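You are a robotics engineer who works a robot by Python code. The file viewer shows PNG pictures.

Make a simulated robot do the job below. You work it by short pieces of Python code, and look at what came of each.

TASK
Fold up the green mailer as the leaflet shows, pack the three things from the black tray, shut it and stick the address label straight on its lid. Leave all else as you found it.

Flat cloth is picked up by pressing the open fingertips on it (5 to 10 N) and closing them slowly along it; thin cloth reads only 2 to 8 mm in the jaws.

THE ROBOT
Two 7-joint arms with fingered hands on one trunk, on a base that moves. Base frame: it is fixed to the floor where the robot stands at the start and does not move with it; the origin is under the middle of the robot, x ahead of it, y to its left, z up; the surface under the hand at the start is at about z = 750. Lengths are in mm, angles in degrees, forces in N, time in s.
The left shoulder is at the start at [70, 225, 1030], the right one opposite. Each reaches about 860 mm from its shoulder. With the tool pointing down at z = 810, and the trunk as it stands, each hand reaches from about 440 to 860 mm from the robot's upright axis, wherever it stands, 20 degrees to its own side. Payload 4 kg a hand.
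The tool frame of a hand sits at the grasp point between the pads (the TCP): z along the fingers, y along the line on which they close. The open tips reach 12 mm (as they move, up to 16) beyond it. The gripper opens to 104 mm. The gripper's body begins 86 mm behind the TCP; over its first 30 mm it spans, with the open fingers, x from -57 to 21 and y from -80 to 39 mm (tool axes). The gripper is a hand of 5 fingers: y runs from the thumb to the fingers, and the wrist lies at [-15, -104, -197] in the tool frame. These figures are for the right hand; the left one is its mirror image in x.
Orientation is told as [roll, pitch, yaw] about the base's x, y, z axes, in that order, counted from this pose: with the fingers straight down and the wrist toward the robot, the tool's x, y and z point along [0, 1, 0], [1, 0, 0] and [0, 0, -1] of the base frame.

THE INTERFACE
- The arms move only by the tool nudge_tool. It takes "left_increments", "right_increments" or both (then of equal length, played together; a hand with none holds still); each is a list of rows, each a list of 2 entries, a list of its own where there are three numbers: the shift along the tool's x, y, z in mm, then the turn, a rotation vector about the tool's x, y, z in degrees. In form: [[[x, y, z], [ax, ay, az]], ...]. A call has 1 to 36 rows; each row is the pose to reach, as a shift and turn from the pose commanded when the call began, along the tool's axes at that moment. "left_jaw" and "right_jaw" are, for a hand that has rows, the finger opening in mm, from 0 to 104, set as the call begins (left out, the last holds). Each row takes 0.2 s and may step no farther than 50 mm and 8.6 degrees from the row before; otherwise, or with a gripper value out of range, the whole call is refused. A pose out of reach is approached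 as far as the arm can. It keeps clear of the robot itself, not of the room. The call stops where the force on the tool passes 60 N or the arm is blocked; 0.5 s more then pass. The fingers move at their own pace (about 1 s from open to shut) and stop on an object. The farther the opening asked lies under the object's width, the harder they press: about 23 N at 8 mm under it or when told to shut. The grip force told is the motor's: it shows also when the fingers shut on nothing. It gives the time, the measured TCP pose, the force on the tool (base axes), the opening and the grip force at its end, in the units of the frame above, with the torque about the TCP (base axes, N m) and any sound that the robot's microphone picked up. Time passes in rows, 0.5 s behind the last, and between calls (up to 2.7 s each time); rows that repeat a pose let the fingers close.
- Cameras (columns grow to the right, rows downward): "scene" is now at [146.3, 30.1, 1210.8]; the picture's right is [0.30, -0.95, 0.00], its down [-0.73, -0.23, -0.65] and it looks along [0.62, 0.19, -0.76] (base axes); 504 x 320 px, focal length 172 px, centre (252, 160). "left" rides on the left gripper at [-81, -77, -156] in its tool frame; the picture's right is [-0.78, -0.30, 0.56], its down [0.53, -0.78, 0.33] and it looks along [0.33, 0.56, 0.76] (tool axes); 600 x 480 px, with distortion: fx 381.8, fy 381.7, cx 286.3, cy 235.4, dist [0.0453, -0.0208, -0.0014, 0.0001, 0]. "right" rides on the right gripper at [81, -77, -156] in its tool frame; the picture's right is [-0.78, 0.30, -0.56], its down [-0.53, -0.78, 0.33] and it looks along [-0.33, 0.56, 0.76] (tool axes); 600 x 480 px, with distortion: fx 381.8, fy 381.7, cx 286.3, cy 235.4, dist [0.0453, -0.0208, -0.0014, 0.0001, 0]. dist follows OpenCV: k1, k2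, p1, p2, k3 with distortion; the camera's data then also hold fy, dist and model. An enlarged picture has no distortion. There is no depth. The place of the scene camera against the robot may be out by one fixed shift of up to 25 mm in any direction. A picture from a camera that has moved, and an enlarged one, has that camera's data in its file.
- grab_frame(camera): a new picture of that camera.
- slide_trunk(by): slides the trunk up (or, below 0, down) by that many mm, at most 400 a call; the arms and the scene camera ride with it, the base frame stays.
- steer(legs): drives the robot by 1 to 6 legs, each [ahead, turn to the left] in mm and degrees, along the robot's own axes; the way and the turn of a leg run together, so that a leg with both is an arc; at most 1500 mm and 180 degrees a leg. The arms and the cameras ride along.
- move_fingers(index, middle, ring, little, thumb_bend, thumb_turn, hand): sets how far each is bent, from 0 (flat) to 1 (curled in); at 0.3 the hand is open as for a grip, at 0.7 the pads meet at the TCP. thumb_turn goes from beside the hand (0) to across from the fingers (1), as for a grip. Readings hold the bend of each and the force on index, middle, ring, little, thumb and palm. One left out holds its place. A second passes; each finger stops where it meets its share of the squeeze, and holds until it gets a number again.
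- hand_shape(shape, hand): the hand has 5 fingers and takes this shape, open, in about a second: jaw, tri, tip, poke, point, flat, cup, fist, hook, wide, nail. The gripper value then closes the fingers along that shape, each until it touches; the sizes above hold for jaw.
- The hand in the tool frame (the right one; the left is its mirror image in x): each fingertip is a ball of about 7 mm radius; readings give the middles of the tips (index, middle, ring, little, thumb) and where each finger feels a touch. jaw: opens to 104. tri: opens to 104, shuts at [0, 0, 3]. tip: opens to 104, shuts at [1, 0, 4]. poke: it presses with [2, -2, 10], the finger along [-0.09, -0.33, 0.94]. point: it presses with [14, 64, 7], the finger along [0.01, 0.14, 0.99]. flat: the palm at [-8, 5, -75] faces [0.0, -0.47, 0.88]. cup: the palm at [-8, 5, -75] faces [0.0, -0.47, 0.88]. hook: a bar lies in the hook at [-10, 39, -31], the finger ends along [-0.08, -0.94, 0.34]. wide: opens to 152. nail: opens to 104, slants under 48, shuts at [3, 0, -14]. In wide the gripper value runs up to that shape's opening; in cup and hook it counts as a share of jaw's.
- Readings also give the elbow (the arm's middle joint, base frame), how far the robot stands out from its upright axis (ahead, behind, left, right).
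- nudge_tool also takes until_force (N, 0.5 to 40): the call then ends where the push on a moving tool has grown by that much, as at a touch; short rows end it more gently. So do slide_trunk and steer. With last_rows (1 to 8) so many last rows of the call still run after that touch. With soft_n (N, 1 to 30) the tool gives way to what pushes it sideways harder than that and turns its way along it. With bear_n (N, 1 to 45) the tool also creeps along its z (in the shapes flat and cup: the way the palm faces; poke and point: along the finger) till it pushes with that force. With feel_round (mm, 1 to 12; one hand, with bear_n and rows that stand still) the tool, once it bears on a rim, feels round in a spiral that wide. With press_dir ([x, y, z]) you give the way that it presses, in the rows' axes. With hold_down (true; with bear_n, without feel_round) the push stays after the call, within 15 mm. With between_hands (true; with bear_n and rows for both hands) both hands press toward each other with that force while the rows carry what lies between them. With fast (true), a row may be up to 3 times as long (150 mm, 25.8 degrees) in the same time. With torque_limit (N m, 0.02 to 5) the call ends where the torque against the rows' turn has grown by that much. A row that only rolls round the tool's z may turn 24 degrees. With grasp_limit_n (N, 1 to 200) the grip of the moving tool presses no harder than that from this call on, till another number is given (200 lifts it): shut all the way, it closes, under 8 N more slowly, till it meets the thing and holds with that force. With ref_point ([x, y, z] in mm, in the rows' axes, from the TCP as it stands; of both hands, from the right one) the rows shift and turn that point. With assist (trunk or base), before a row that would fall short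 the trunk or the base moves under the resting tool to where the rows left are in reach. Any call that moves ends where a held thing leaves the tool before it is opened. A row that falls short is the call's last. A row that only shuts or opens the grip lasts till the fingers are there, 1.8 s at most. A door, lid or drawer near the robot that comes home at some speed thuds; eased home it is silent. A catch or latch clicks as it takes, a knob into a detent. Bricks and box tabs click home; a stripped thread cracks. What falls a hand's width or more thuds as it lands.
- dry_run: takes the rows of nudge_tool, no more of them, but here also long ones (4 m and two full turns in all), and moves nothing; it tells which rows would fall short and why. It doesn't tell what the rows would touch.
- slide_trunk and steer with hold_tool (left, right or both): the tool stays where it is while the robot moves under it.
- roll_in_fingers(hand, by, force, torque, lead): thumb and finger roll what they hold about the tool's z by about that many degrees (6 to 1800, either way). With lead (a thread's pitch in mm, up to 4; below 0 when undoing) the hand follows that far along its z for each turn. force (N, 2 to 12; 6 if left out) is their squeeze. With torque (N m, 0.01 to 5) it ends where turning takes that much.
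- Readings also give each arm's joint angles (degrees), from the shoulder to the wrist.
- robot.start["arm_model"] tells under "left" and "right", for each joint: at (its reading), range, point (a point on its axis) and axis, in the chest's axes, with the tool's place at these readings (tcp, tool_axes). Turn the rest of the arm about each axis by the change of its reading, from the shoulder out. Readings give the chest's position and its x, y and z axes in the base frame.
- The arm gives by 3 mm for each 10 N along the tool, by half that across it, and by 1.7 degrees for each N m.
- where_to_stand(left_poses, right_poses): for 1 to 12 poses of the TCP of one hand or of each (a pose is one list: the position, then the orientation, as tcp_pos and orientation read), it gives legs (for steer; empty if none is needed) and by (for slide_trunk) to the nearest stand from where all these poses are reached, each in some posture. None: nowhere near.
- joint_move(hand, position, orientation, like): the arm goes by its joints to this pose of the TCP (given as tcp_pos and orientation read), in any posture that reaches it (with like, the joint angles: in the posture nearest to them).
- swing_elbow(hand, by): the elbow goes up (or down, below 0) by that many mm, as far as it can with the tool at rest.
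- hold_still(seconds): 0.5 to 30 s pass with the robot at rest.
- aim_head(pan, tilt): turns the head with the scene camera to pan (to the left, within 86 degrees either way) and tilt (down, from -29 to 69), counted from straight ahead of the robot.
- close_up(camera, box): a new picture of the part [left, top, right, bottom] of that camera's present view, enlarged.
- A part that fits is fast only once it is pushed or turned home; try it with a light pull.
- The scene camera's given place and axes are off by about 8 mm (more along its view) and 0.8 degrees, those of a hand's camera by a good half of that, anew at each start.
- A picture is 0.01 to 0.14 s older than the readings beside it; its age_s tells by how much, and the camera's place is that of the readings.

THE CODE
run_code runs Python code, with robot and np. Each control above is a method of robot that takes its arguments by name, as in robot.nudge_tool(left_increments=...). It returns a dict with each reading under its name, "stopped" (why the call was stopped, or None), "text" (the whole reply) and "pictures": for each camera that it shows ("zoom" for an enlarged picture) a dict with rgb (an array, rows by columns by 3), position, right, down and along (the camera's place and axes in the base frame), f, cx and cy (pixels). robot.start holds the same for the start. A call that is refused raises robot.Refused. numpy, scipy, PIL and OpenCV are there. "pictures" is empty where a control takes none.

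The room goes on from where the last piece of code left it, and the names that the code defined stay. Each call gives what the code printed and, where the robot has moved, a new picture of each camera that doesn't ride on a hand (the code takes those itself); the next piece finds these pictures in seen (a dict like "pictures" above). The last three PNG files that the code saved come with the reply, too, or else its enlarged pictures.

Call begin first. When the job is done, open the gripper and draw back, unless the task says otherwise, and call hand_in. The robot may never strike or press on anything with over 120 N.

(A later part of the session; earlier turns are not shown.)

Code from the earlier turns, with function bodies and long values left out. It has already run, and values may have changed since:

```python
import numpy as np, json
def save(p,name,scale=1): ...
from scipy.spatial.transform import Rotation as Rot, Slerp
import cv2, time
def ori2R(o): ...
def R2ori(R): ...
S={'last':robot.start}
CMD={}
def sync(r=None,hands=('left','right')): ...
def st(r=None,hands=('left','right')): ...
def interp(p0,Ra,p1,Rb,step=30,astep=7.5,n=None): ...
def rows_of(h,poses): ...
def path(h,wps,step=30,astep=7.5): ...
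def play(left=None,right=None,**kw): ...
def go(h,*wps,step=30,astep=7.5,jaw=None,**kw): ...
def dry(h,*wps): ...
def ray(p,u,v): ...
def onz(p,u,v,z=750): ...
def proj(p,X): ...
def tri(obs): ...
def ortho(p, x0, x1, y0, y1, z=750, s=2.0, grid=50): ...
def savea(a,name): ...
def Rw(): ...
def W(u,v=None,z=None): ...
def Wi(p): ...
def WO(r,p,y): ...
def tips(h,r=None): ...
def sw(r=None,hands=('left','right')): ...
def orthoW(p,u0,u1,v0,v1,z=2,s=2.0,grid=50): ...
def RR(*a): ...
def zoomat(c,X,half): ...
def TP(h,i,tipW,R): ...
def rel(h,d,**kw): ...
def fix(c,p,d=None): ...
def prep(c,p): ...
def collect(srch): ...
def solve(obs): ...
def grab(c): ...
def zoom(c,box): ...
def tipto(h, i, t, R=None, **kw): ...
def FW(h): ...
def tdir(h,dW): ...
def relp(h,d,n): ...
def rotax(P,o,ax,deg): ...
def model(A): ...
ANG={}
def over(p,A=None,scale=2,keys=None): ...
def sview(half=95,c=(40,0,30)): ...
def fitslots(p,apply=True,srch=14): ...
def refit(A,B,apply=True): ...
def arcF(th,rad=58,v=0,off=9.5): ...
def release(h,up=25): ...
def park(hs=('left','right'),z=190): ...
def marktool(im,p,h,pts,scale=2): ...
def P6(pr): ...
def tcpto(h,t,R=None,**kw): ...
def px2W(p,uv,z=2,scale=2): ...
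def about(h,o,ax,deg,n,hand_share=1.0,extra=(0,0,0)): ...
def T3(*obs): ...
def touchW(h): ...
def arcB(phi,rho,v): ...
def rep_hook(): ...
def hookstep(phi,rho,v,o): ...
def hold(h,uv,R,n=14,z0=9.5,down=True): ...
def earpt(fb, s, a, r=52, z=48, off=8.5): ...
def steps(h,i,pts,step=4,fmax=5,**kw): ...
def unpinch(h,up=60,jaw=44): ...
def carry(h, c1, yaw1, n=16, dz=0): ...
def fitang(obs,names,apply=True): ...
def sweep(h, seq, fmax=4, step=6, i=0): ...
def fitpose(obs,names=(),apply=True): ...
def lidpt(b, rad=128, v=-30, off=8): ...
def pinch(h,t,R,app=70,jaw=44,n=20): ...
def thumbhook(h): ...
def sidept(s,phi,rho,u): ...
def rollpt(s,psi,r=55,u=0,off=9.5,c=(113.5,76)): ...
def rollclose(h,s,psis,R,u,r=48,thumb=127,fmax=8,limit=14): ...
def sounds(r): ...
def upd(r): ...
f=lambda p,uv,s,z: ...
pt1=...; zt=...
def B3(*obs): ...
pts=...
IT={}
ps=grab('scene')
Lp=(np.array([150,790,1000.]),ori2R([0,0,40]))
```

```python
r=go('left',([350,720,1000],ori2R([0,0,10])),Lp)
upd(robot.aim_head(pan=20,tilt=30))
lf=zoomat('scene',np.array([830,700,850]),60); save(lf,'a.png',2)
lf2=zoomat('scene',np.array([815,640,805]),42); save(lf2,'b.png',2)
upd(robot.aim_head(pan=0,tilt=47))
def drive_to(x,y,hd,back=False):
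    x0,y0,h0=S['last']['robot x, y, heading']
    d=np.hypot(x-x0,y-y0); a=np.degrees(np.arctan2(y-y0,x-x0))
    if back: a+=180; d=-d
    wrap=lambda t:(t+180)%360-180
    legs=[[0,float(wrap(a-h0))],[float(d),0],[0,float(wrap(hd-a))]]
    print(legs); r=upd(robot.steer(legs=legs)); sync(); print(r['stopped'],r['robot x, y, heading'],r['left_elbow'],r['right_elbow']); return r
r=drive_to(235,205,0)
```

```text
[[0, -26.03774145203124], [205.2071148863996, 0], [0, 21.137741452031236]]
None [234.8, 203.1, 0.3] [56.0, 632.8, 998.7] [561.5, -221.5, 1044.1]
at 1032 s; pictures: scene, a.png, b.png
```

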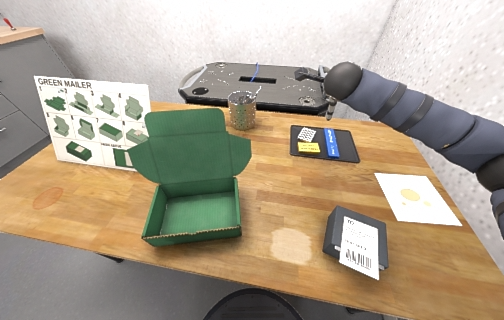

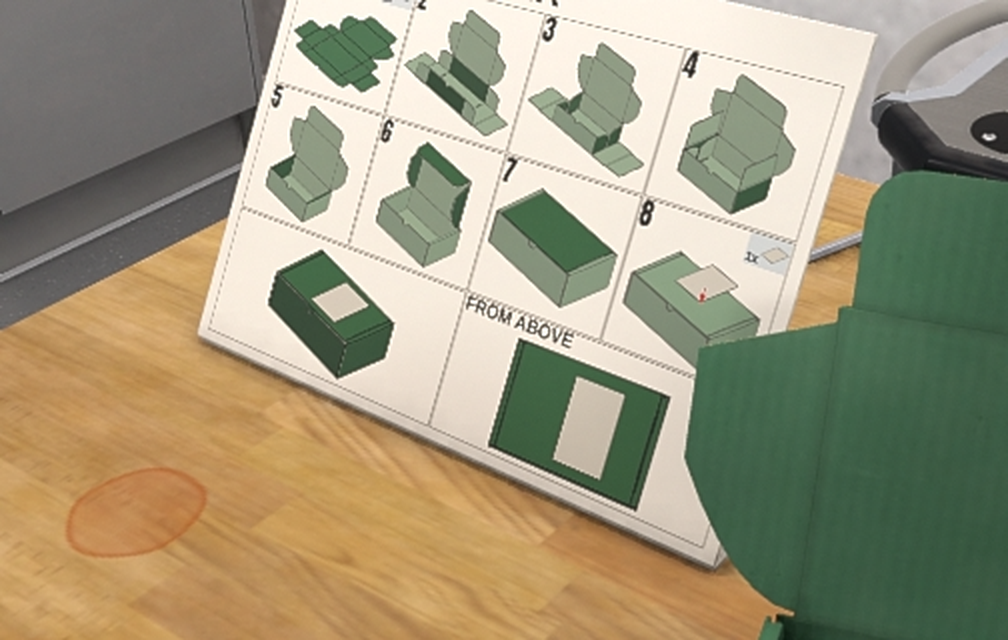

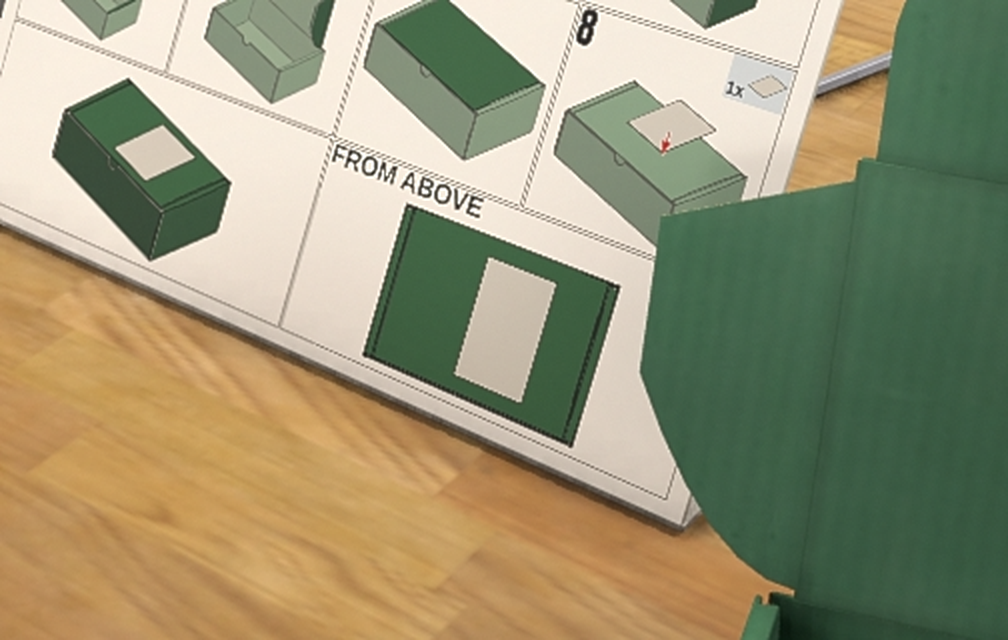

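```python
Hm=cv2.getPerspectiveTransform(np.float32([(407,205),(620,286),(572,446),(363,355)]),np.float32([(75,117.7),(75,-117.7),(-75,-117.7),(-75,117.7)]))
print(cv2.perspectiveTransform(np.float32([[(489,258),(557,283),(521,402),(454,374)]]),Hm))
print(S['last']['right_tcp_pos'],S['last']['right_orientation'])
r=go('right',([880,-40,930],ori2R([0,-5,-10])))
pt2=zoomat('right',np.array([950,-60,770]),270); save(pt2,'b.png',1.6)
zt2=zoomat('scene',np.array([950,-70,770]),45); save(zt2,'a.png',2)
```

```text
[[[ 56.   16.8]
  [ 57.1 -57.3]
  [-56.5 -56.8]
  [-57.2  17.5]]]
[911.3, -72.6, 962.9] [0.0, -24.9, -34.9]
at 1039 s; pictures: scene, b.png, a.png
```

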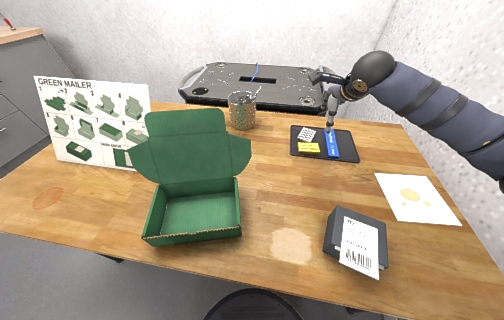

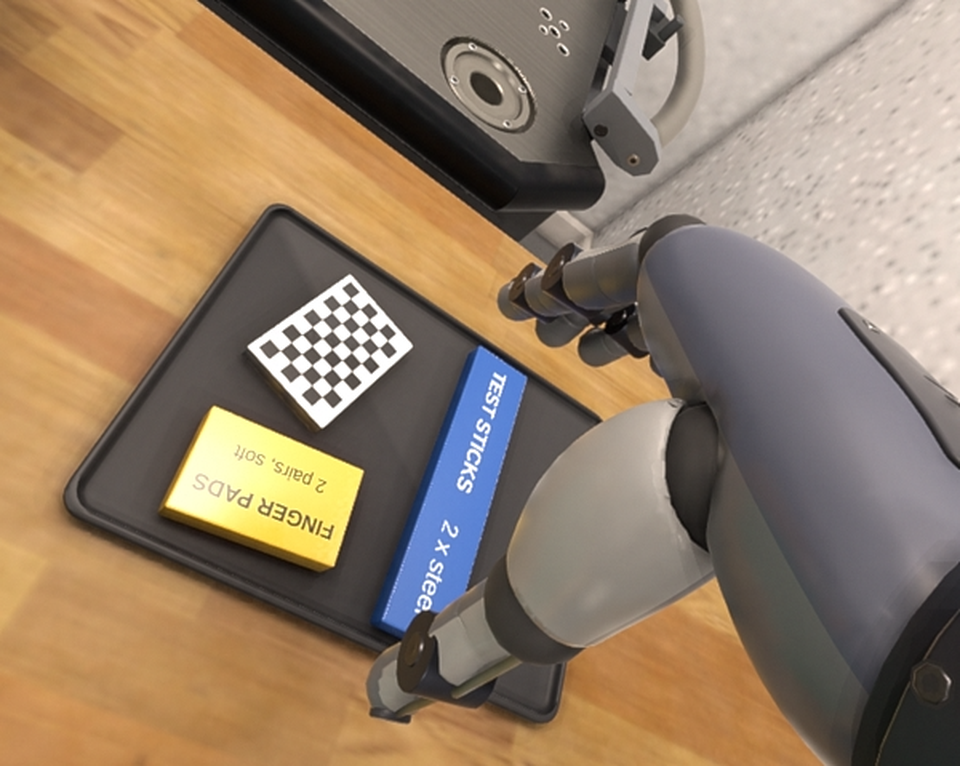

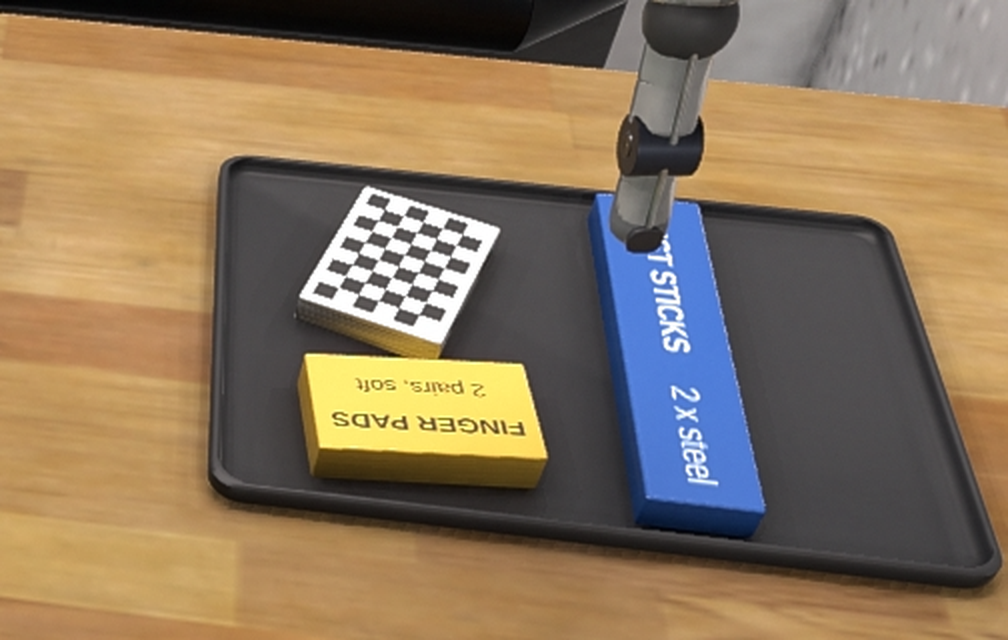

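```python
pts2={'Y_FL':((163,506),(319,449)),'Y_FR':((334,565),(548,459)),'Y_BR':((364,469),(528,363)),'Y_BL':((213,406),(305,354)),
'Yb_FR':((319,571),(537,487)),
'S_FL':((384,621),(645,499)),'S_BL':((480,347),(598,195)),'S_BR':((526,378),(700,204)),'Sb_FL':((372,625),(635,525)),
'C_FL':((248,347),(299,297)),'C_FR':((322,427),(443,344)),'C_BR':((413,346),(501,228)),'C_BL':((351,274),(367,186))}
for k,(a,b) in pts2.items():
    X,e=B3((pt2,a,1.6),(zt2,b,2))
    if k in pts: X3,e3=B3((pt2,a,1.6),(zt2,b,2),(pt1,pts[k][0],1.6),(zt,pts[k][1],2))
    else: X3,e3=None,None
    IT[k]=X; print(k,X,e,X3,e3)
print(onz(zt2,765/2,513/2,771))
```

```text
Y_FL [883.6  14.6 772.2] [0.6, 0.6] [884.2  14.9 771.2] [0.1, 1.3, 1.1, 0.5]
Y_FR [879.  -64.8 771.6] [0.9, 0.9] [879.2 -64.4 771.4] [0.5, 1.3, 1.0, 0.6]
Y_BR [927.  -68.7 773.4] [1.8, 1.8] [927.5 -68.7 772.1] [1.3, 2.4, 1.7, 0.8]
Y_BL [931.6  10.8 773.8] [0.4, 0.4] [932.6  11.2 772.1] [0.2, 1.3, 1.4, 0.8]
Yb_FR [877.8 -63.7 758.8] [1.5, 1.5] [878.9 -64.  757. ] [1.1, 2.0, 2.0, 1.0]
S_FL [861.  -94.9 770.2] [0.0, 0.0] [860.8 -94.4 770.2] [0.6, 0.4, 1.0, 0.8]
S_BL [1027.  -124.   773.2] [0.7, 0.7] [1030.3 -125.2  769.7] [0.7, 1.7, 1.6, 0.7]
S_BR [1021.2 -162.4  772.7] [1.6, 1.6] [1024.8 -164.2  769.6] [1.7, 2.0, 1.8, 0.8]
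Sb_FL [860.6 -95.3 757.5] [0.1, 0.1] [860.1 -94.2 758.1] [0.7, 0.8, 1.7, 1.3]
C_FL [968.6   5.2 769.6] [0.0, 0.0] [970.8   5.2 766.7] [0.8, 1.2, 0.8, 0.8]
C_FR [942.3 -42.8 769.2] [1.2, 1.2] [943.5 -43.3 767. ] [1.0, 1.6, 0.9, 0.2]
C_BR [1007.9  -80.6  771.8] [0.8, 0.8] [1009.2  -80.8  769.8] [0.2, 1.5, 1.6, 0.9]
C_BL [1035.3  -33.5  771.7] [0.4, 0.4] None None
[ 853.4 -133.6  771. ]
at 1039 s; pictures: none, as the robot has not moved
```

```python
def lean(R,deg): # about tool y
    return R@Rot.from_euler('y',deg,degrees=True).as_matrix()
Rb=ori2R([0,0,79.8])
for L in (0,-10,-15,-20):
    R=lean(Rb,L); print('lean',L,np.round(R[:,2],2))
    r=robot.dry_run(right_increments=rows_of('right',[(np.array([941.7,-129.3,860]),R),(np.array([941.7,-129.3,770]),R)])); print(r['text'].split('\n')[0])
for L in (0,-15):
  for u in (10,):
    R=lean(WO(0,0,0),L)
    r=robot.dry_run(right_increments=rows_of('right',[(np.array([760,80,930]),lean(ori2R([0,0,20]),L)),(W(u,0,140),R),(W(u,0,19),R)])); print('place',L,r['text'])
p=sview(80,(30,0,90)); savea(over(p,ANG,2,['base','F','B','lid','T','wl','wr','Rl','Rr']),'a.png')
```

```text
lean 0 [ 0.  0. -1.]
right hand would fall short: row 1, 2 (row 1: the arm is stretched; short by 13.0 mm and 9.0 degrees; no clear posture reaches the last pose from here; it does with the base 100.0 mm ahead and 0.0 to the left; it does with the tool turned by [-5.0, -30.0, 0.0] degrees about the base axes; with assist the robot looks for a place from which the rows are in reach)
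lean -10 [ 0.2 -0.  -1. ]
every row is in reach
lean -15 [ 0.2 -0.1 -1. ]
every row is in reach
lean -20 [ 0.3 -0.1 -0.9]
every row is in reach
place 0 every row is in reach
right fingertips at the last pose, as now bent (base frame): [[693.0, 371.0, 765.0], [696.0, 354.0, 764.0], [698.0, 338.0, 768.0], [697.0, 322.0, 787.0], [576.0, 351.0, 767.0]]
place -15 every row is in reach
right fingertips at the last pose, as now bent (base frame): [[693.0, 370.0, 764.0], [696.0, 353.0, 767.0], [698.0, 339.0, 775.0], [697.0, 328.0, 798.0], [576.0, 351.0, 767.0]]
at 1044 s; pictures: scene, a.png
```

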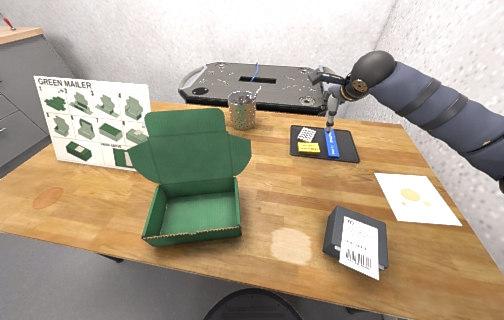

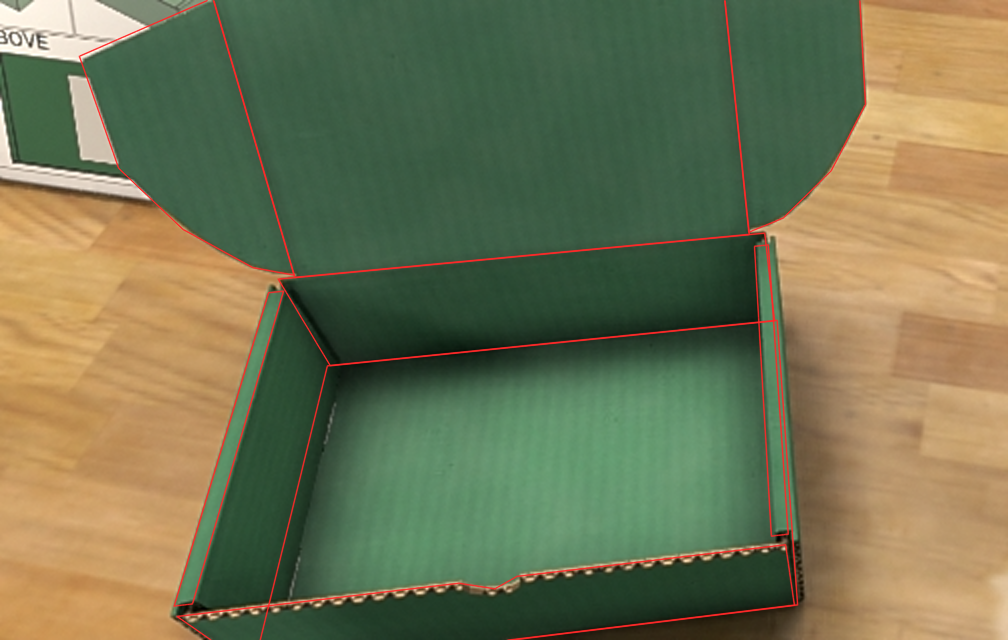

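```python
upd(robot.hand_shape(shape='tri',hand='right')); sync()
Rg=lean(Rb,-13); Pb=np.array([939,-128.8,771.])
r=go('right',([880,-90,900],lean(ori2R([0,0,35]),-8)),(Pb+[0,0,45],Rg),jaw=62)
r=play(right=[CMD['right']]*3)
def tipsB(h):
    r=S['last']; return np.array(r[h+'_tcp_pos'])+np.array(r[h+'_fingertips'])@ori2R(r[h+'_orientation']).T
print(r['right_tcp_pos'],r['right_orientation'],r['right_fingertips'],r['right_elbow'],r['right_joint angles']); print(tipsB('right'))
z=zoomat('right',Pb,200); save(z,'b.png',1.5)
save(zoomat('scene',np.array([950,-110,790]),45),'a.png',2)
```

```text
[939.6, -128.1, 816.4] [-12.9, -0.2, 79.8] [[8.5, 38.0, 4.0], [-9.0, 37.6, 4.4], [-24.6, -7.2, -54.8], [-35.5, -8.4, -61.4], [-0.1, -39.8, 2.7]] [586.7, -185.1, 1014.6] [74.8, 33.0, -58.4, 32.5, 100.5, -77.0, -92.2]
[[ 939.1  -89.4  810.7]
 [ 955.9  -92.8  814.3]
 [ 949.8 -137.5  875.3]
 [ 958.6 -140.3  884.1]
 [ 933.2 -167.4  813.7]]
at 1056 s; pictures: scene, b.png, a.png
```

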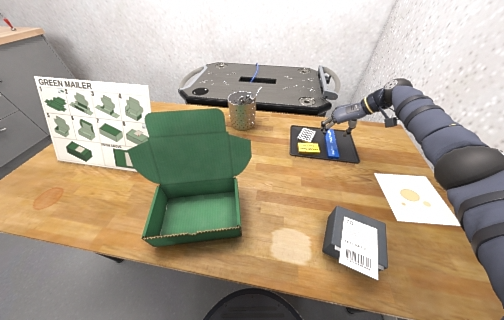

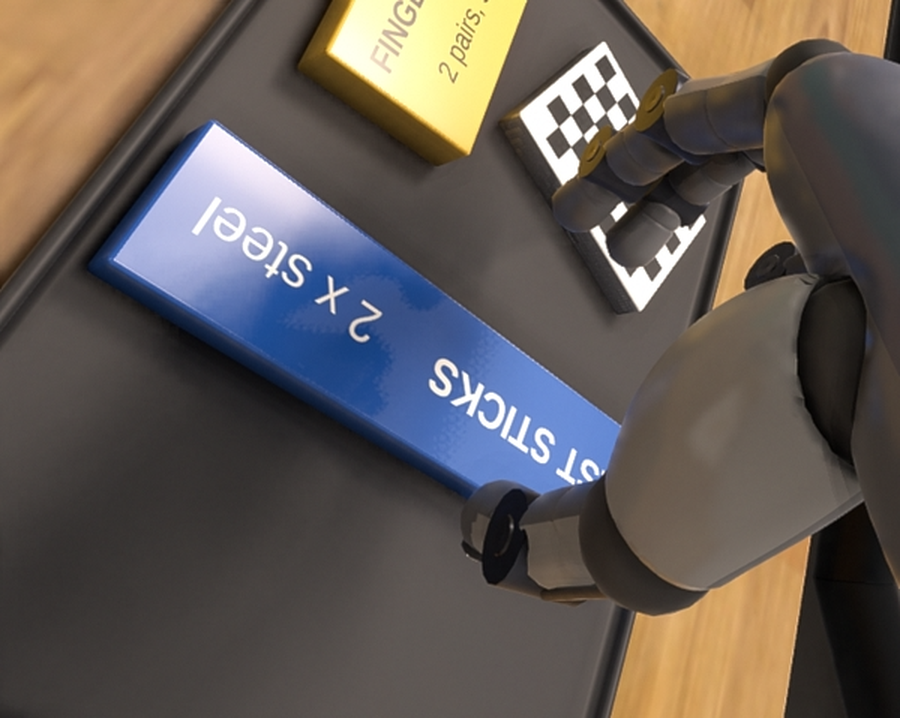

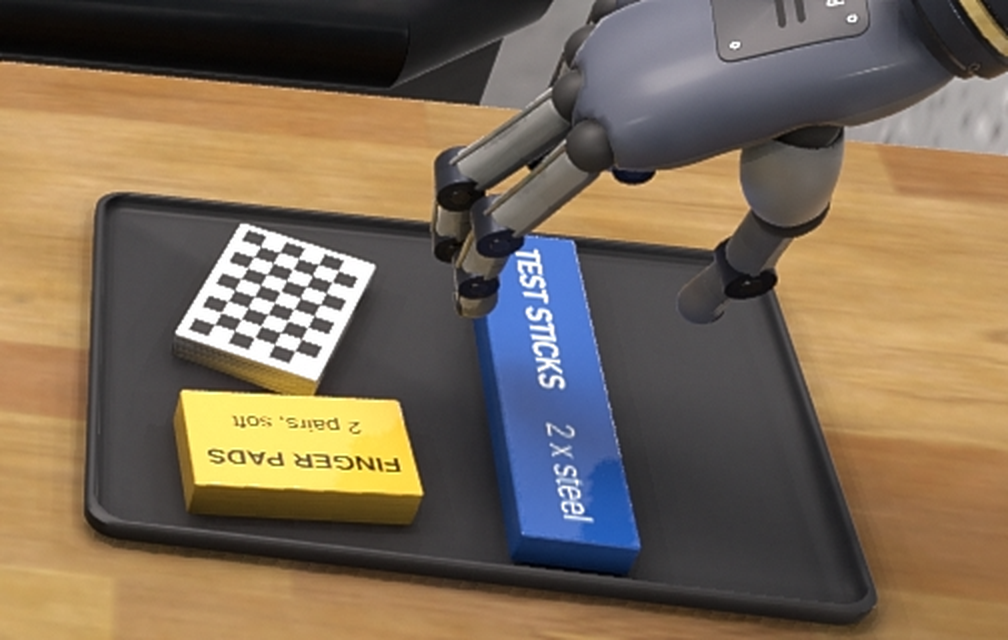

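```python
Pb=np.array([941.5,-129.3,767.])
r=go('right',(Pb+[0,0,15],Rg),step=10)
r=go('right',(Pb,Rg),step=2.5,until_force=3)
print(r['right_tcp_pos'],r['right_finger forces'],r['right_force']); print(tipsB('right'))
if r['stopped']:
    r=go('right',(CMD['right'][0]+[0,0,1.5],Rg))
if r['right_tcp_pos'][2]<773:
    r=play(right=[CMD['right']]*3,right_jaw=48)
    r=play(right=[CMD['right']]*6,right_jaw=20,grasp_limit_n=15)
    print(r['right_tcp_pos'],r['right_gripper_width'],r['right_grasp_force'],r['right_finger forces'],r['right_force']); print(tipsB('right'))
    sync(hands=('right',)); ZG=r['right_tcp_pos'][2]
    r=go('right',(CMD['right'][0]+[0,0,12],None),step=3)
    r=play(right=[CMD['right']]*3)
    print(r['right_tcp_pos'],r['right_gripper_width'],r['right_finger forces'],r['right_mean force'],r['right_ft_torque'])
z=zoomat('right',Pb,250); save(z,'b.png',1.5)
save(zoomat('scene',np.array([950,-110,790]),45),'a.png',2)
```

```text
[941.9, -127.7, 768.6] [1.5, 0.0, 0.1, 0.1, 0.1, 0.0] [0.2, 0.4, 0.5]
[[ 942.1  -87.6  763.5]
 [ 958.2  -92.4  766.5]
 [ 952.  -137.2  827.5]
 [ 960.8 -140.   836.4]
 [ 935.5 -167.   765.8]]
[941.1, -127.5, 767.6] 34.5 15.3 [10.2, 8.0, 0.1, 0.1, 14.4, 0.0] [0.1, 3.1, 2.7]
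[[ 937.9 -101.6  762. ]
 [ 954.6 -104.8  765.5]
 [ 948.9 -136.4  835.4]
 [ 959.4 -138.   843.8]
 [ 937.9 -151.7  764.3]]
[941.7, -129.0, 778.1] 32.9 [7.2, 7.3, 0.0, 0.0, 14.5, 0.0] [0.02, 0.09, -1.65] [0.0, 0.03, 0.01]
at 1071 s; pictures: scene, b.png, a.png
```

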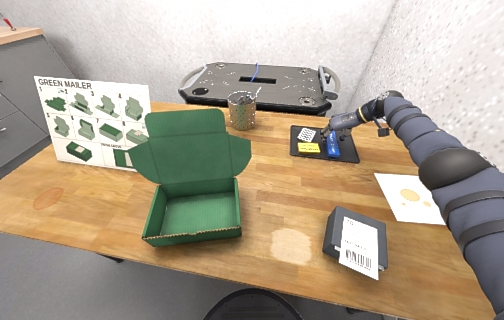

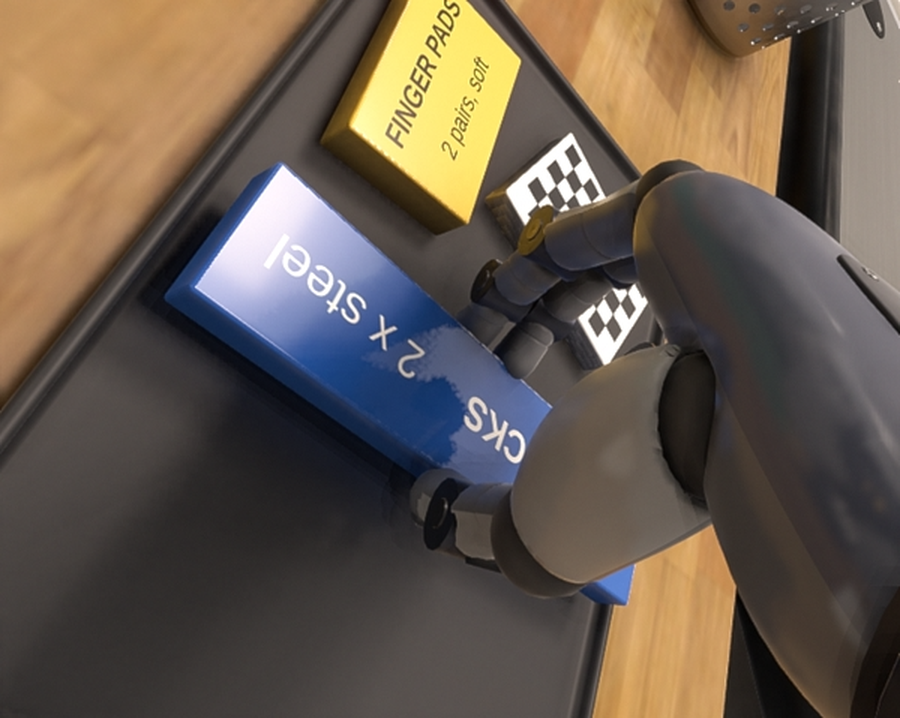

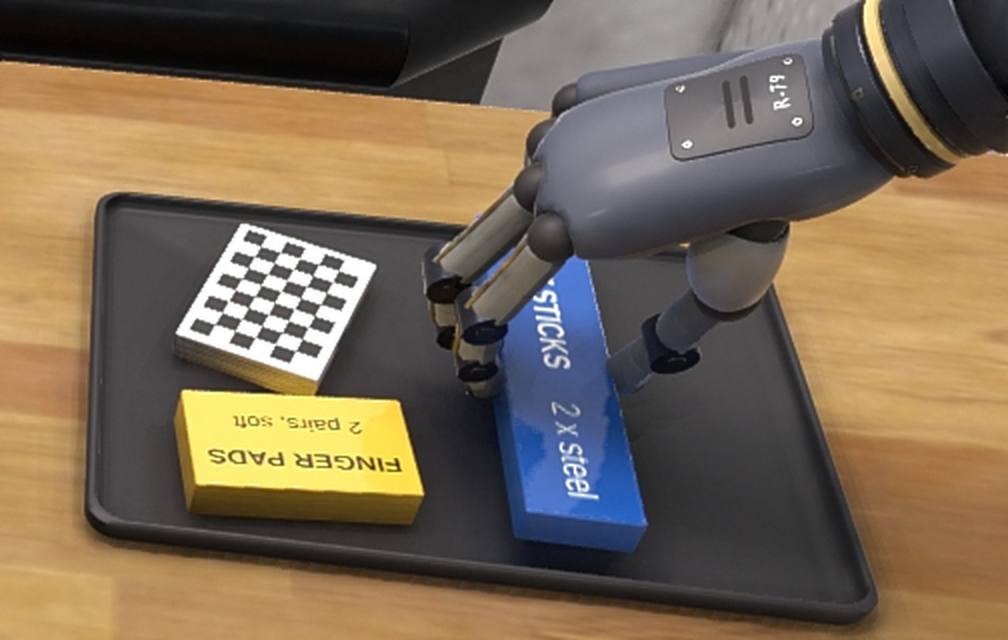

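```python
zs=zoomat('scene',np.array([950,-110,790]),45)
p0,R0_=np.array(S['last']['right_tcp_pos']),ori2R(S['last']['right_orientation'])
for a,b in (((281,163),(520,512)),((188,284),(646,526))):
    X,e=B3((z,a,1.5),(zs,b,2)); print(X,e,R0_.T@(X-p0))
X1=onz(z,(548+.5)/1.5-.5,(403+.5)/1.5-.5,782); X0=onz(z,(281+.5)/1.5-.5,(163+.5)/1.5-.5,782); print('heading',np.degrees(np.arctan2(*(X1-X0)[1::-1])))
r=go('right',([930,-120,880],None),step=20)
Rp=lean(WO(0,0,0),-13)
r=go('right',([760,60,920],lean(ori2R([0,0,30]),-13)),(W(-15,-120,160),Rp),(W(-5,0,130),Rp),step=25,astep=6)
r=play(right=[CMD['right']]*2)
print(Wi(r['right_tcp_pos']),r['right_orientation'],r['right_gripper_width'],r['right_elbow'],r['right_joint angles'])
zr=zoomat('right',W(0,0,80),290); save(zr,'b.png',1.5)
zs=sview(90,(0,0,90)); save(zs,'a.png',2)
```

```text
[865.5 -94.2 776.5] [0.6, 0.6] [ 79.4  21.3 -16.3]
[ 856.4 -133.4  779.4] [0.4, 0.4] [ 80.9 -18.9 -19.8]
heading -11.029127954681579
[ -6.4  -3.2 125.9] [-13.3, 0.4, 6.9] 32.4 [617.7, 81.7, 1111.1] [96.4, -14.3, -94.7, 99.3, 62.6, -104.0, 99.7]
at 1085 s; pictures: scene, b.png, a.png
```

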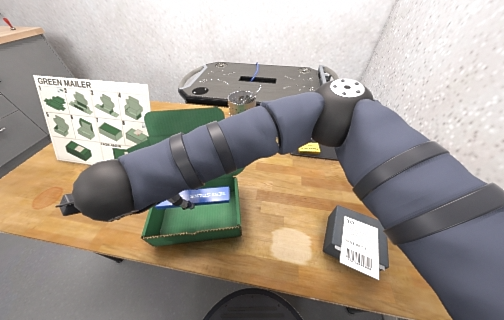

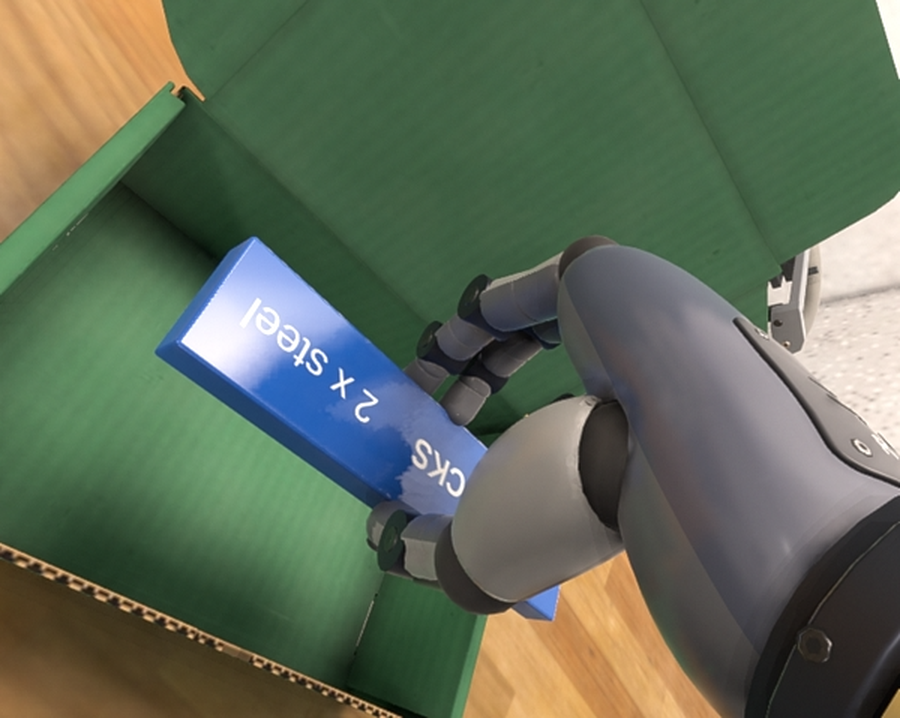

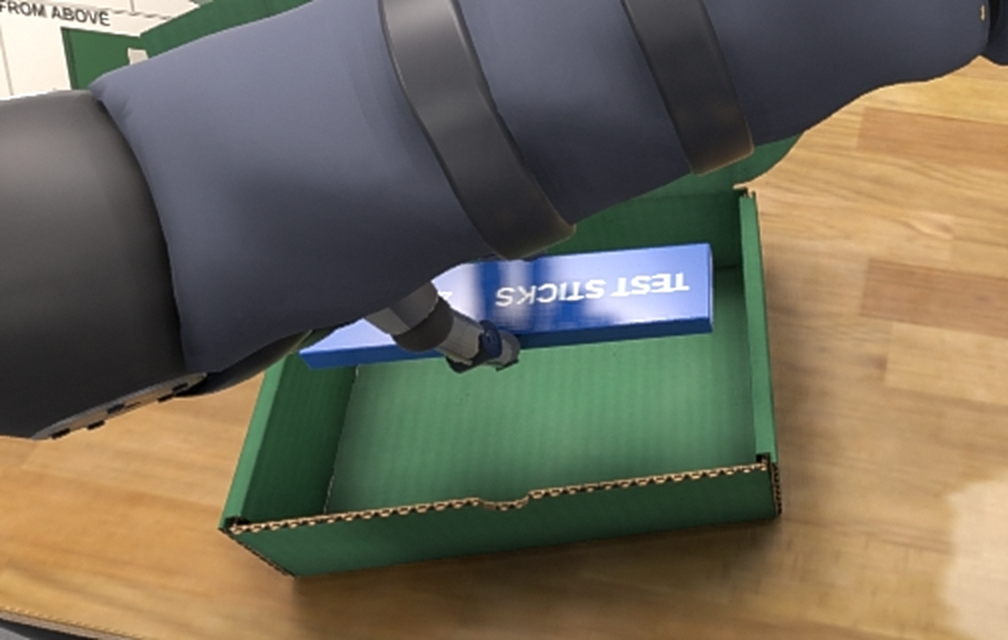

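```python
def settle(h,t,R=None,n=2):
    for it in range(n):
        e=np.array(t,float)-Wi(S['last'][h+'_tcp_pos'])
        if np.linalg.norm(e)>1: rel(h,e)
r=go('right',(W(12,5,105),Rp)); settle('right',[12,5,105]); print(Wi(S['last']['right_tcp_pos']))
r=rel('right',[0,0,-80],step=5,until_force=3); print(Wi(r['right_tcp_pos']),r['right_finger forces'],FW('right'))
if not r['stopped']:
    r=rel('right',[0,0,-14],step=2,until_force=2.5); print(Wi(r['right_tcp_pos']),r['right_finger forces'],FW('right'))
zr=zoomat('right',W(0,0,20),290); save(zr,'b.png',1.5)
zs=sview(80,(0,0,50)); save(zs,'a.png',2)
```

```text
[ 12.7   5.1 105.3]
[13.6  5.2 25.4] [6.7, 8.5, 0.1, 0.0, 15.2, 0.0] [-0.2  0.5 -1.3]
STOP: stopped in row 5 (right hand): the force on the tool changed by as much as was asked; the commanded pose now lies on the row's line, as far along as the tool got
[12.6  5.8 19.4] [6.7, 8.7, 0.0, 0.0, 15.3, 0.1] [-0.7 -0.6 -1.1]
at 1099 s; pictures: scene, b.png, a.png
```

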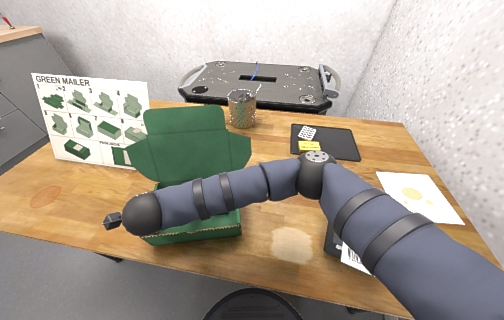

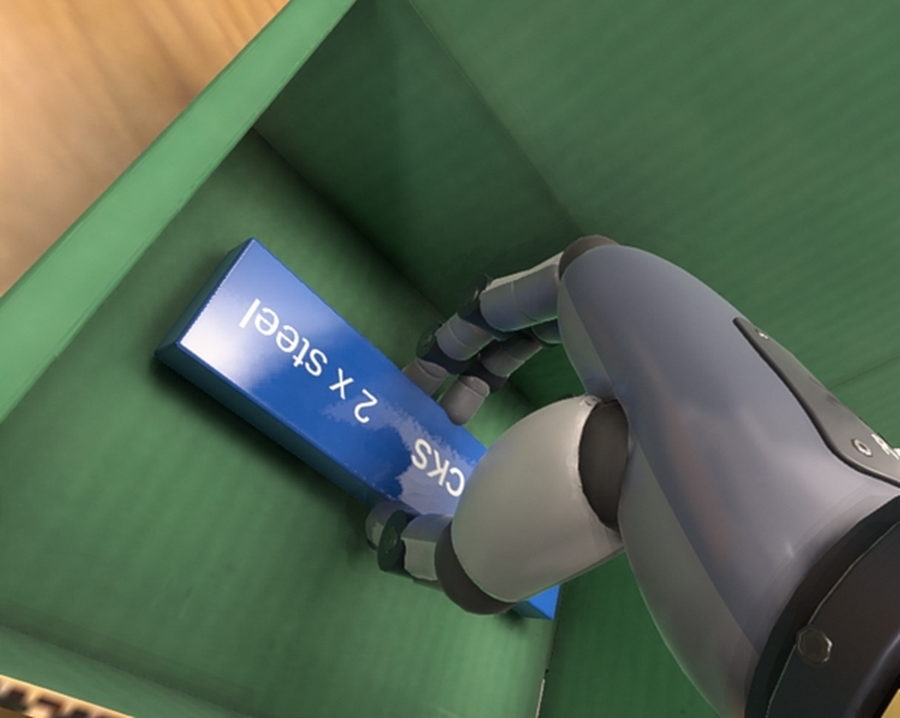

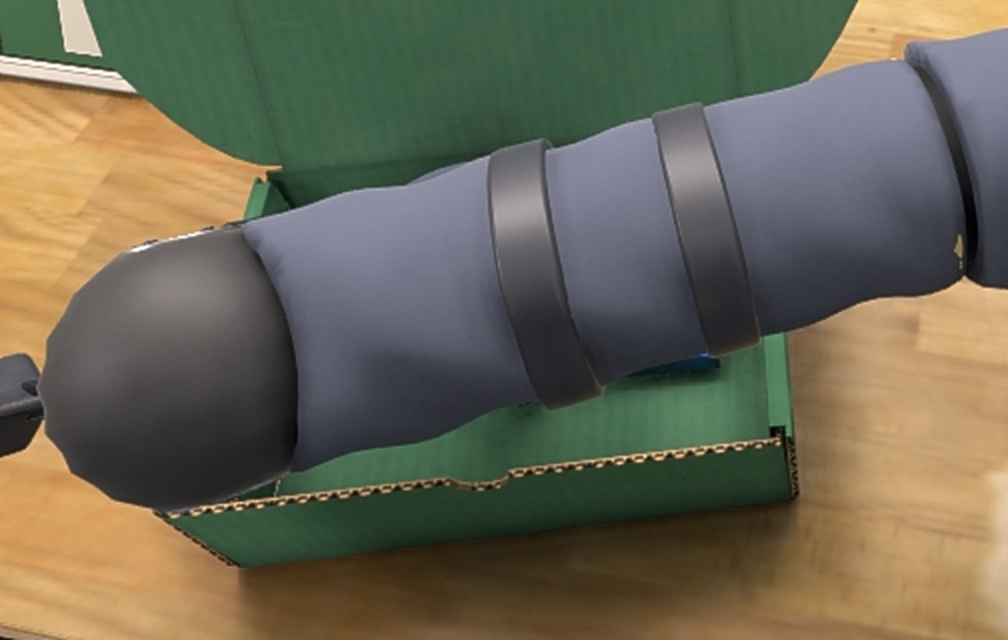

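```python
def setdown(h,zmin,f=0.8,d=1.5):
    while Wi(S['last'][h+'_tcp_pos'])[2]>zmin:
        q=relp(h,[0,0,-d],1); r=play(**{h:q*3})
        print(Wi(r[h+'_tcp_pos']),r[h+'_mean force'],r[h+'_finger forces'])
        if r[h+'_mean force'][2]>f: break
setdown('right',11)
r=play(right=[CMD['right']]*4,right_jaw=48); print(r['right_finger forces'],r['right_mean force'])
sync(hands=('right',))
r=rel('right',[0,0,30],step=6); print(Wi(r['right_tcp_pos']),FW('right'))
zr=zoomat('right',W(0,0,20),290); save(zr,'b.png',1.5)
print(r['right_fingertips'])
```

```text
[12.9  5.9 19. ] [0.37, -0.17, 1.76] [9.4, 9.1, 0.0, 0.0, 15.7, 0.0]
[1.7, 0.0, 0.0, 0.0, 0.1, 0.0] [-0.63, -0.32, 2.06]
[11.6  4.7 46.5] [-0.2 -0.2  0.6]
[[8.9, 30.9, 4.3], [-7.8, 31.0, 4.0], [-24.6, -7.4, -54.4], [-35.6, -8.7, -63.1], [-0.3, -31.7, 2.9]]
at 1107 s; pictures: scene, b.png
```

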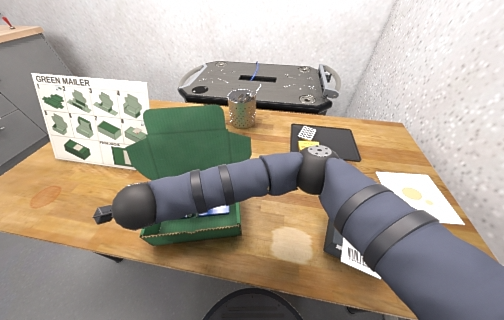

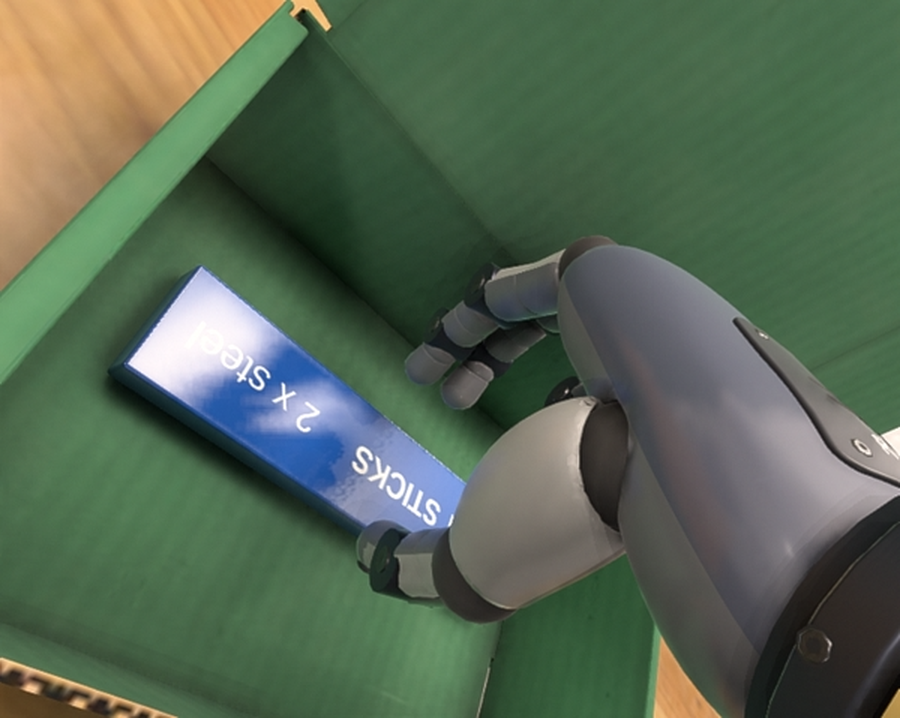

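```python
f=lambda p,uv,s,z: np.round(Wi(onz(p,(uv[0]+.5)/s-.5,(uv[1]+.5)/s-.5,750+z)),1)
print([f(zr,uv,1.5,19) for uv in ((201,266),(124,364),(466,482),(355,517))])
Rq=RR(('y',8))
r=play(right=[CMD['right']]*5,right_jaw=4)
r=go('right',(W(-27,2,60),Rq),step=6); settle('right',[-27,2,60]); print(r['right_finger forces'],FW('right'),tips('right'))
r=rel('right',[0,0,-38],step=4,until_force=3); print(Wi(r['right_tcp_pos']),r['right_finger forces'],FW('right'),tips('right'))
zr=zoomat('right',W(0,0,20),290); save(zr,'b.png',1.5)
zs=sview(80,(0,0,50)); save(zs,'a.png',2)
```

```text
[array([27.7, 88.6, 19. ]), array([-9.8, 89.3, 19. ]), array([ 27. , -44.2,  19. ]), array([-10.2,   0.9,  19. ])]
[0.1, 0.0, 0.1, 0.1, 0.0, 0.0] [ 0.3 -0.3 -0.8] [[-18.5  11.8  56.5]
 [-18.5  -6.1  56.8]
 [-26.2 -21.4 117.7]
 [-26.8 -32.5 125.5]
 [-37.2   3.5  60.2]]
[-27.3   2.   23.9] [0.0, 1.8, 0.0, 0.0, 0.0, 0.0] [-0.8  0.2  1.8] [[-18.5  10.7  18.6]
 [-19.9  -6.3  19.8]
 [-26.4 -22.5  79.8]
 [-27.  -33.6  87.6]
 [-37.3   2.4  22.3]]
at 1122 s; pictures: scene, b.png, a.png
```

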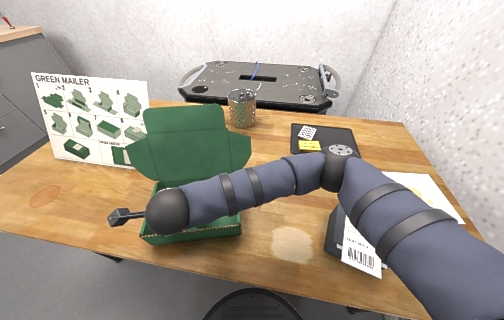

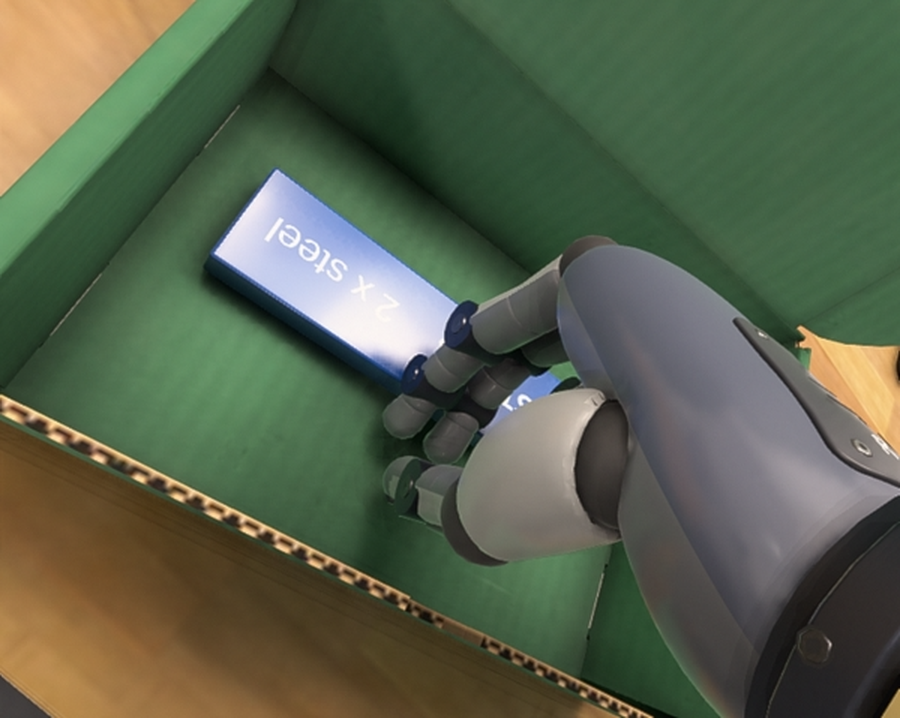

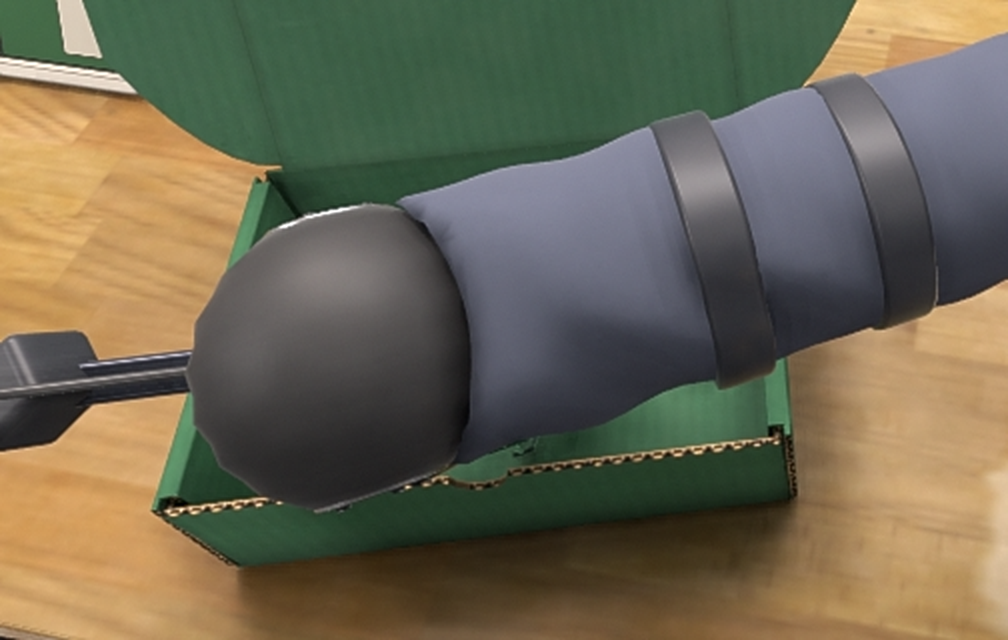

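```python
r=rel('right',[-6,0,1]); r=rel('right',[0,0,-5],step=2); print(Wi(r['right_tcp_pos']),r['right_finger forces'],FW('right'))
sync(hands=('right',))
u0=Wi(CMD['right'][0])
for k in range(1,6):
    r=go('right',(W(u0[0]+8*k,2,19.5),RR(('y',max(8-5*k,-12)))),step=3)
    print(Wi(r['right_tcp_pos']),r['right_finger forces'],FW('right'),tips('right')[0])
    if max(r['right_finger forces'])>4: break
zr=zoomat('right',W(0,0,20),290); save(zr,'b.png',1.5)
zs=sview(80,(0,0,50)); save(zs,'a.png',2)
```

```text
[-32.5   1.9  21.7] [0.0, 6.6, 0.0, 0.0, 0.1, 0.0] [ 1.8 -0.8  6.9]
[-26.7   2.5  18.8] [0.1, 6.6, 0.0, 0.0, 0.1, 0.1] [-2.4 -1.5  6.4] [-17.4  11.2  14.3]
at 1130 s; pictures: scene, b.png, a.png
```

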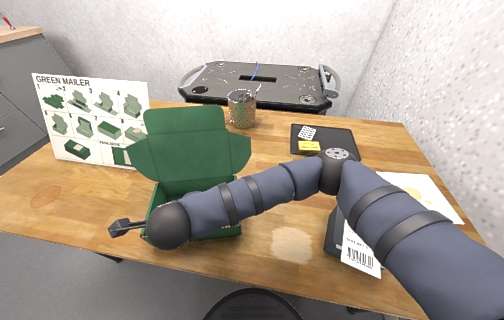

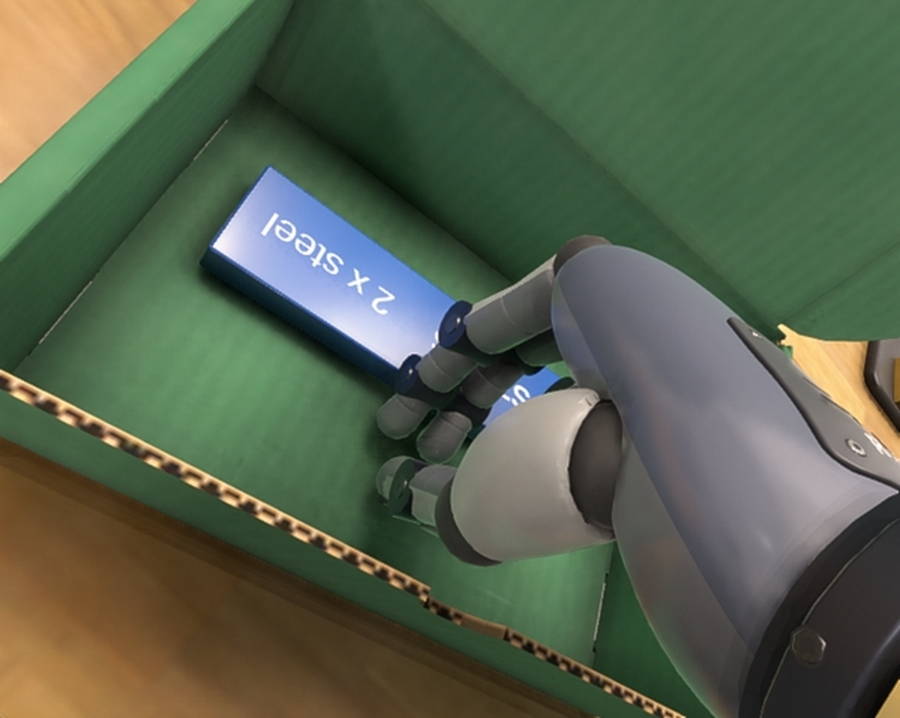

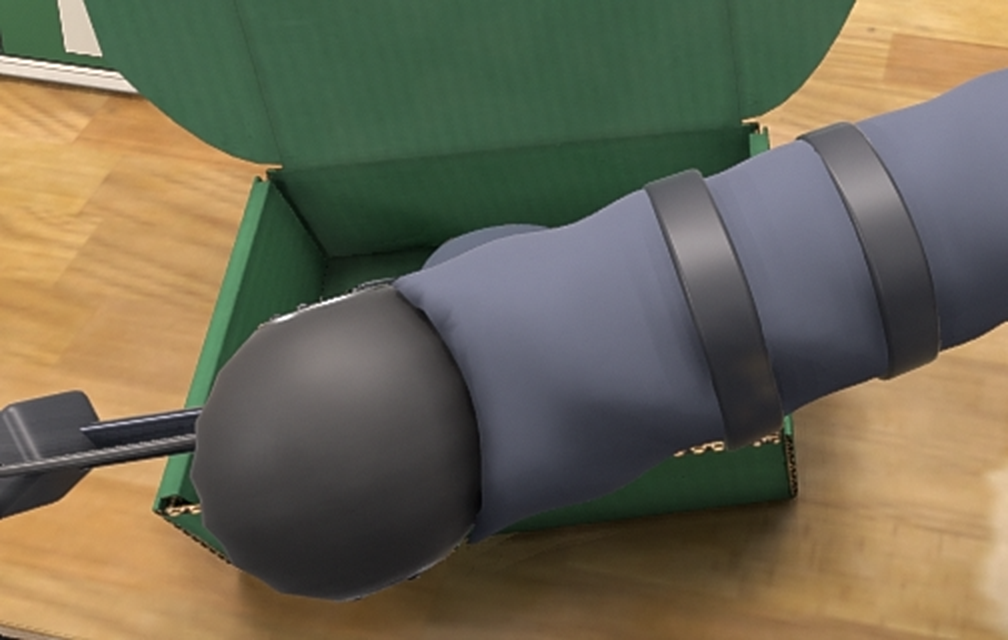

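```python
r=rel('right',[0,0,10],step=4); r=go('right',(W(-15,2,110),RR(('y',0))),step=15)
upd(robot.hand_shape(shape='poke',hand='right')); r=play(right=[CMD['right']]*3); print(r['right_fingertips'])
zr=zoomat('right',W(0,0,20),290); save(zr,'b.png',1.5)
zs=sview(80,(0,0,50)); save(zs,'a.png',2)
```

```text
[[2.0, -0.4, 3.6], [-8.9, -4.3, -46.7], [-25.9, -7.1, -54.9], [-37.6, -9.0, -60.7], [5.4, -3.2, -41.2]]
at 1141 s; pictures: scene, b.png, a.png
```

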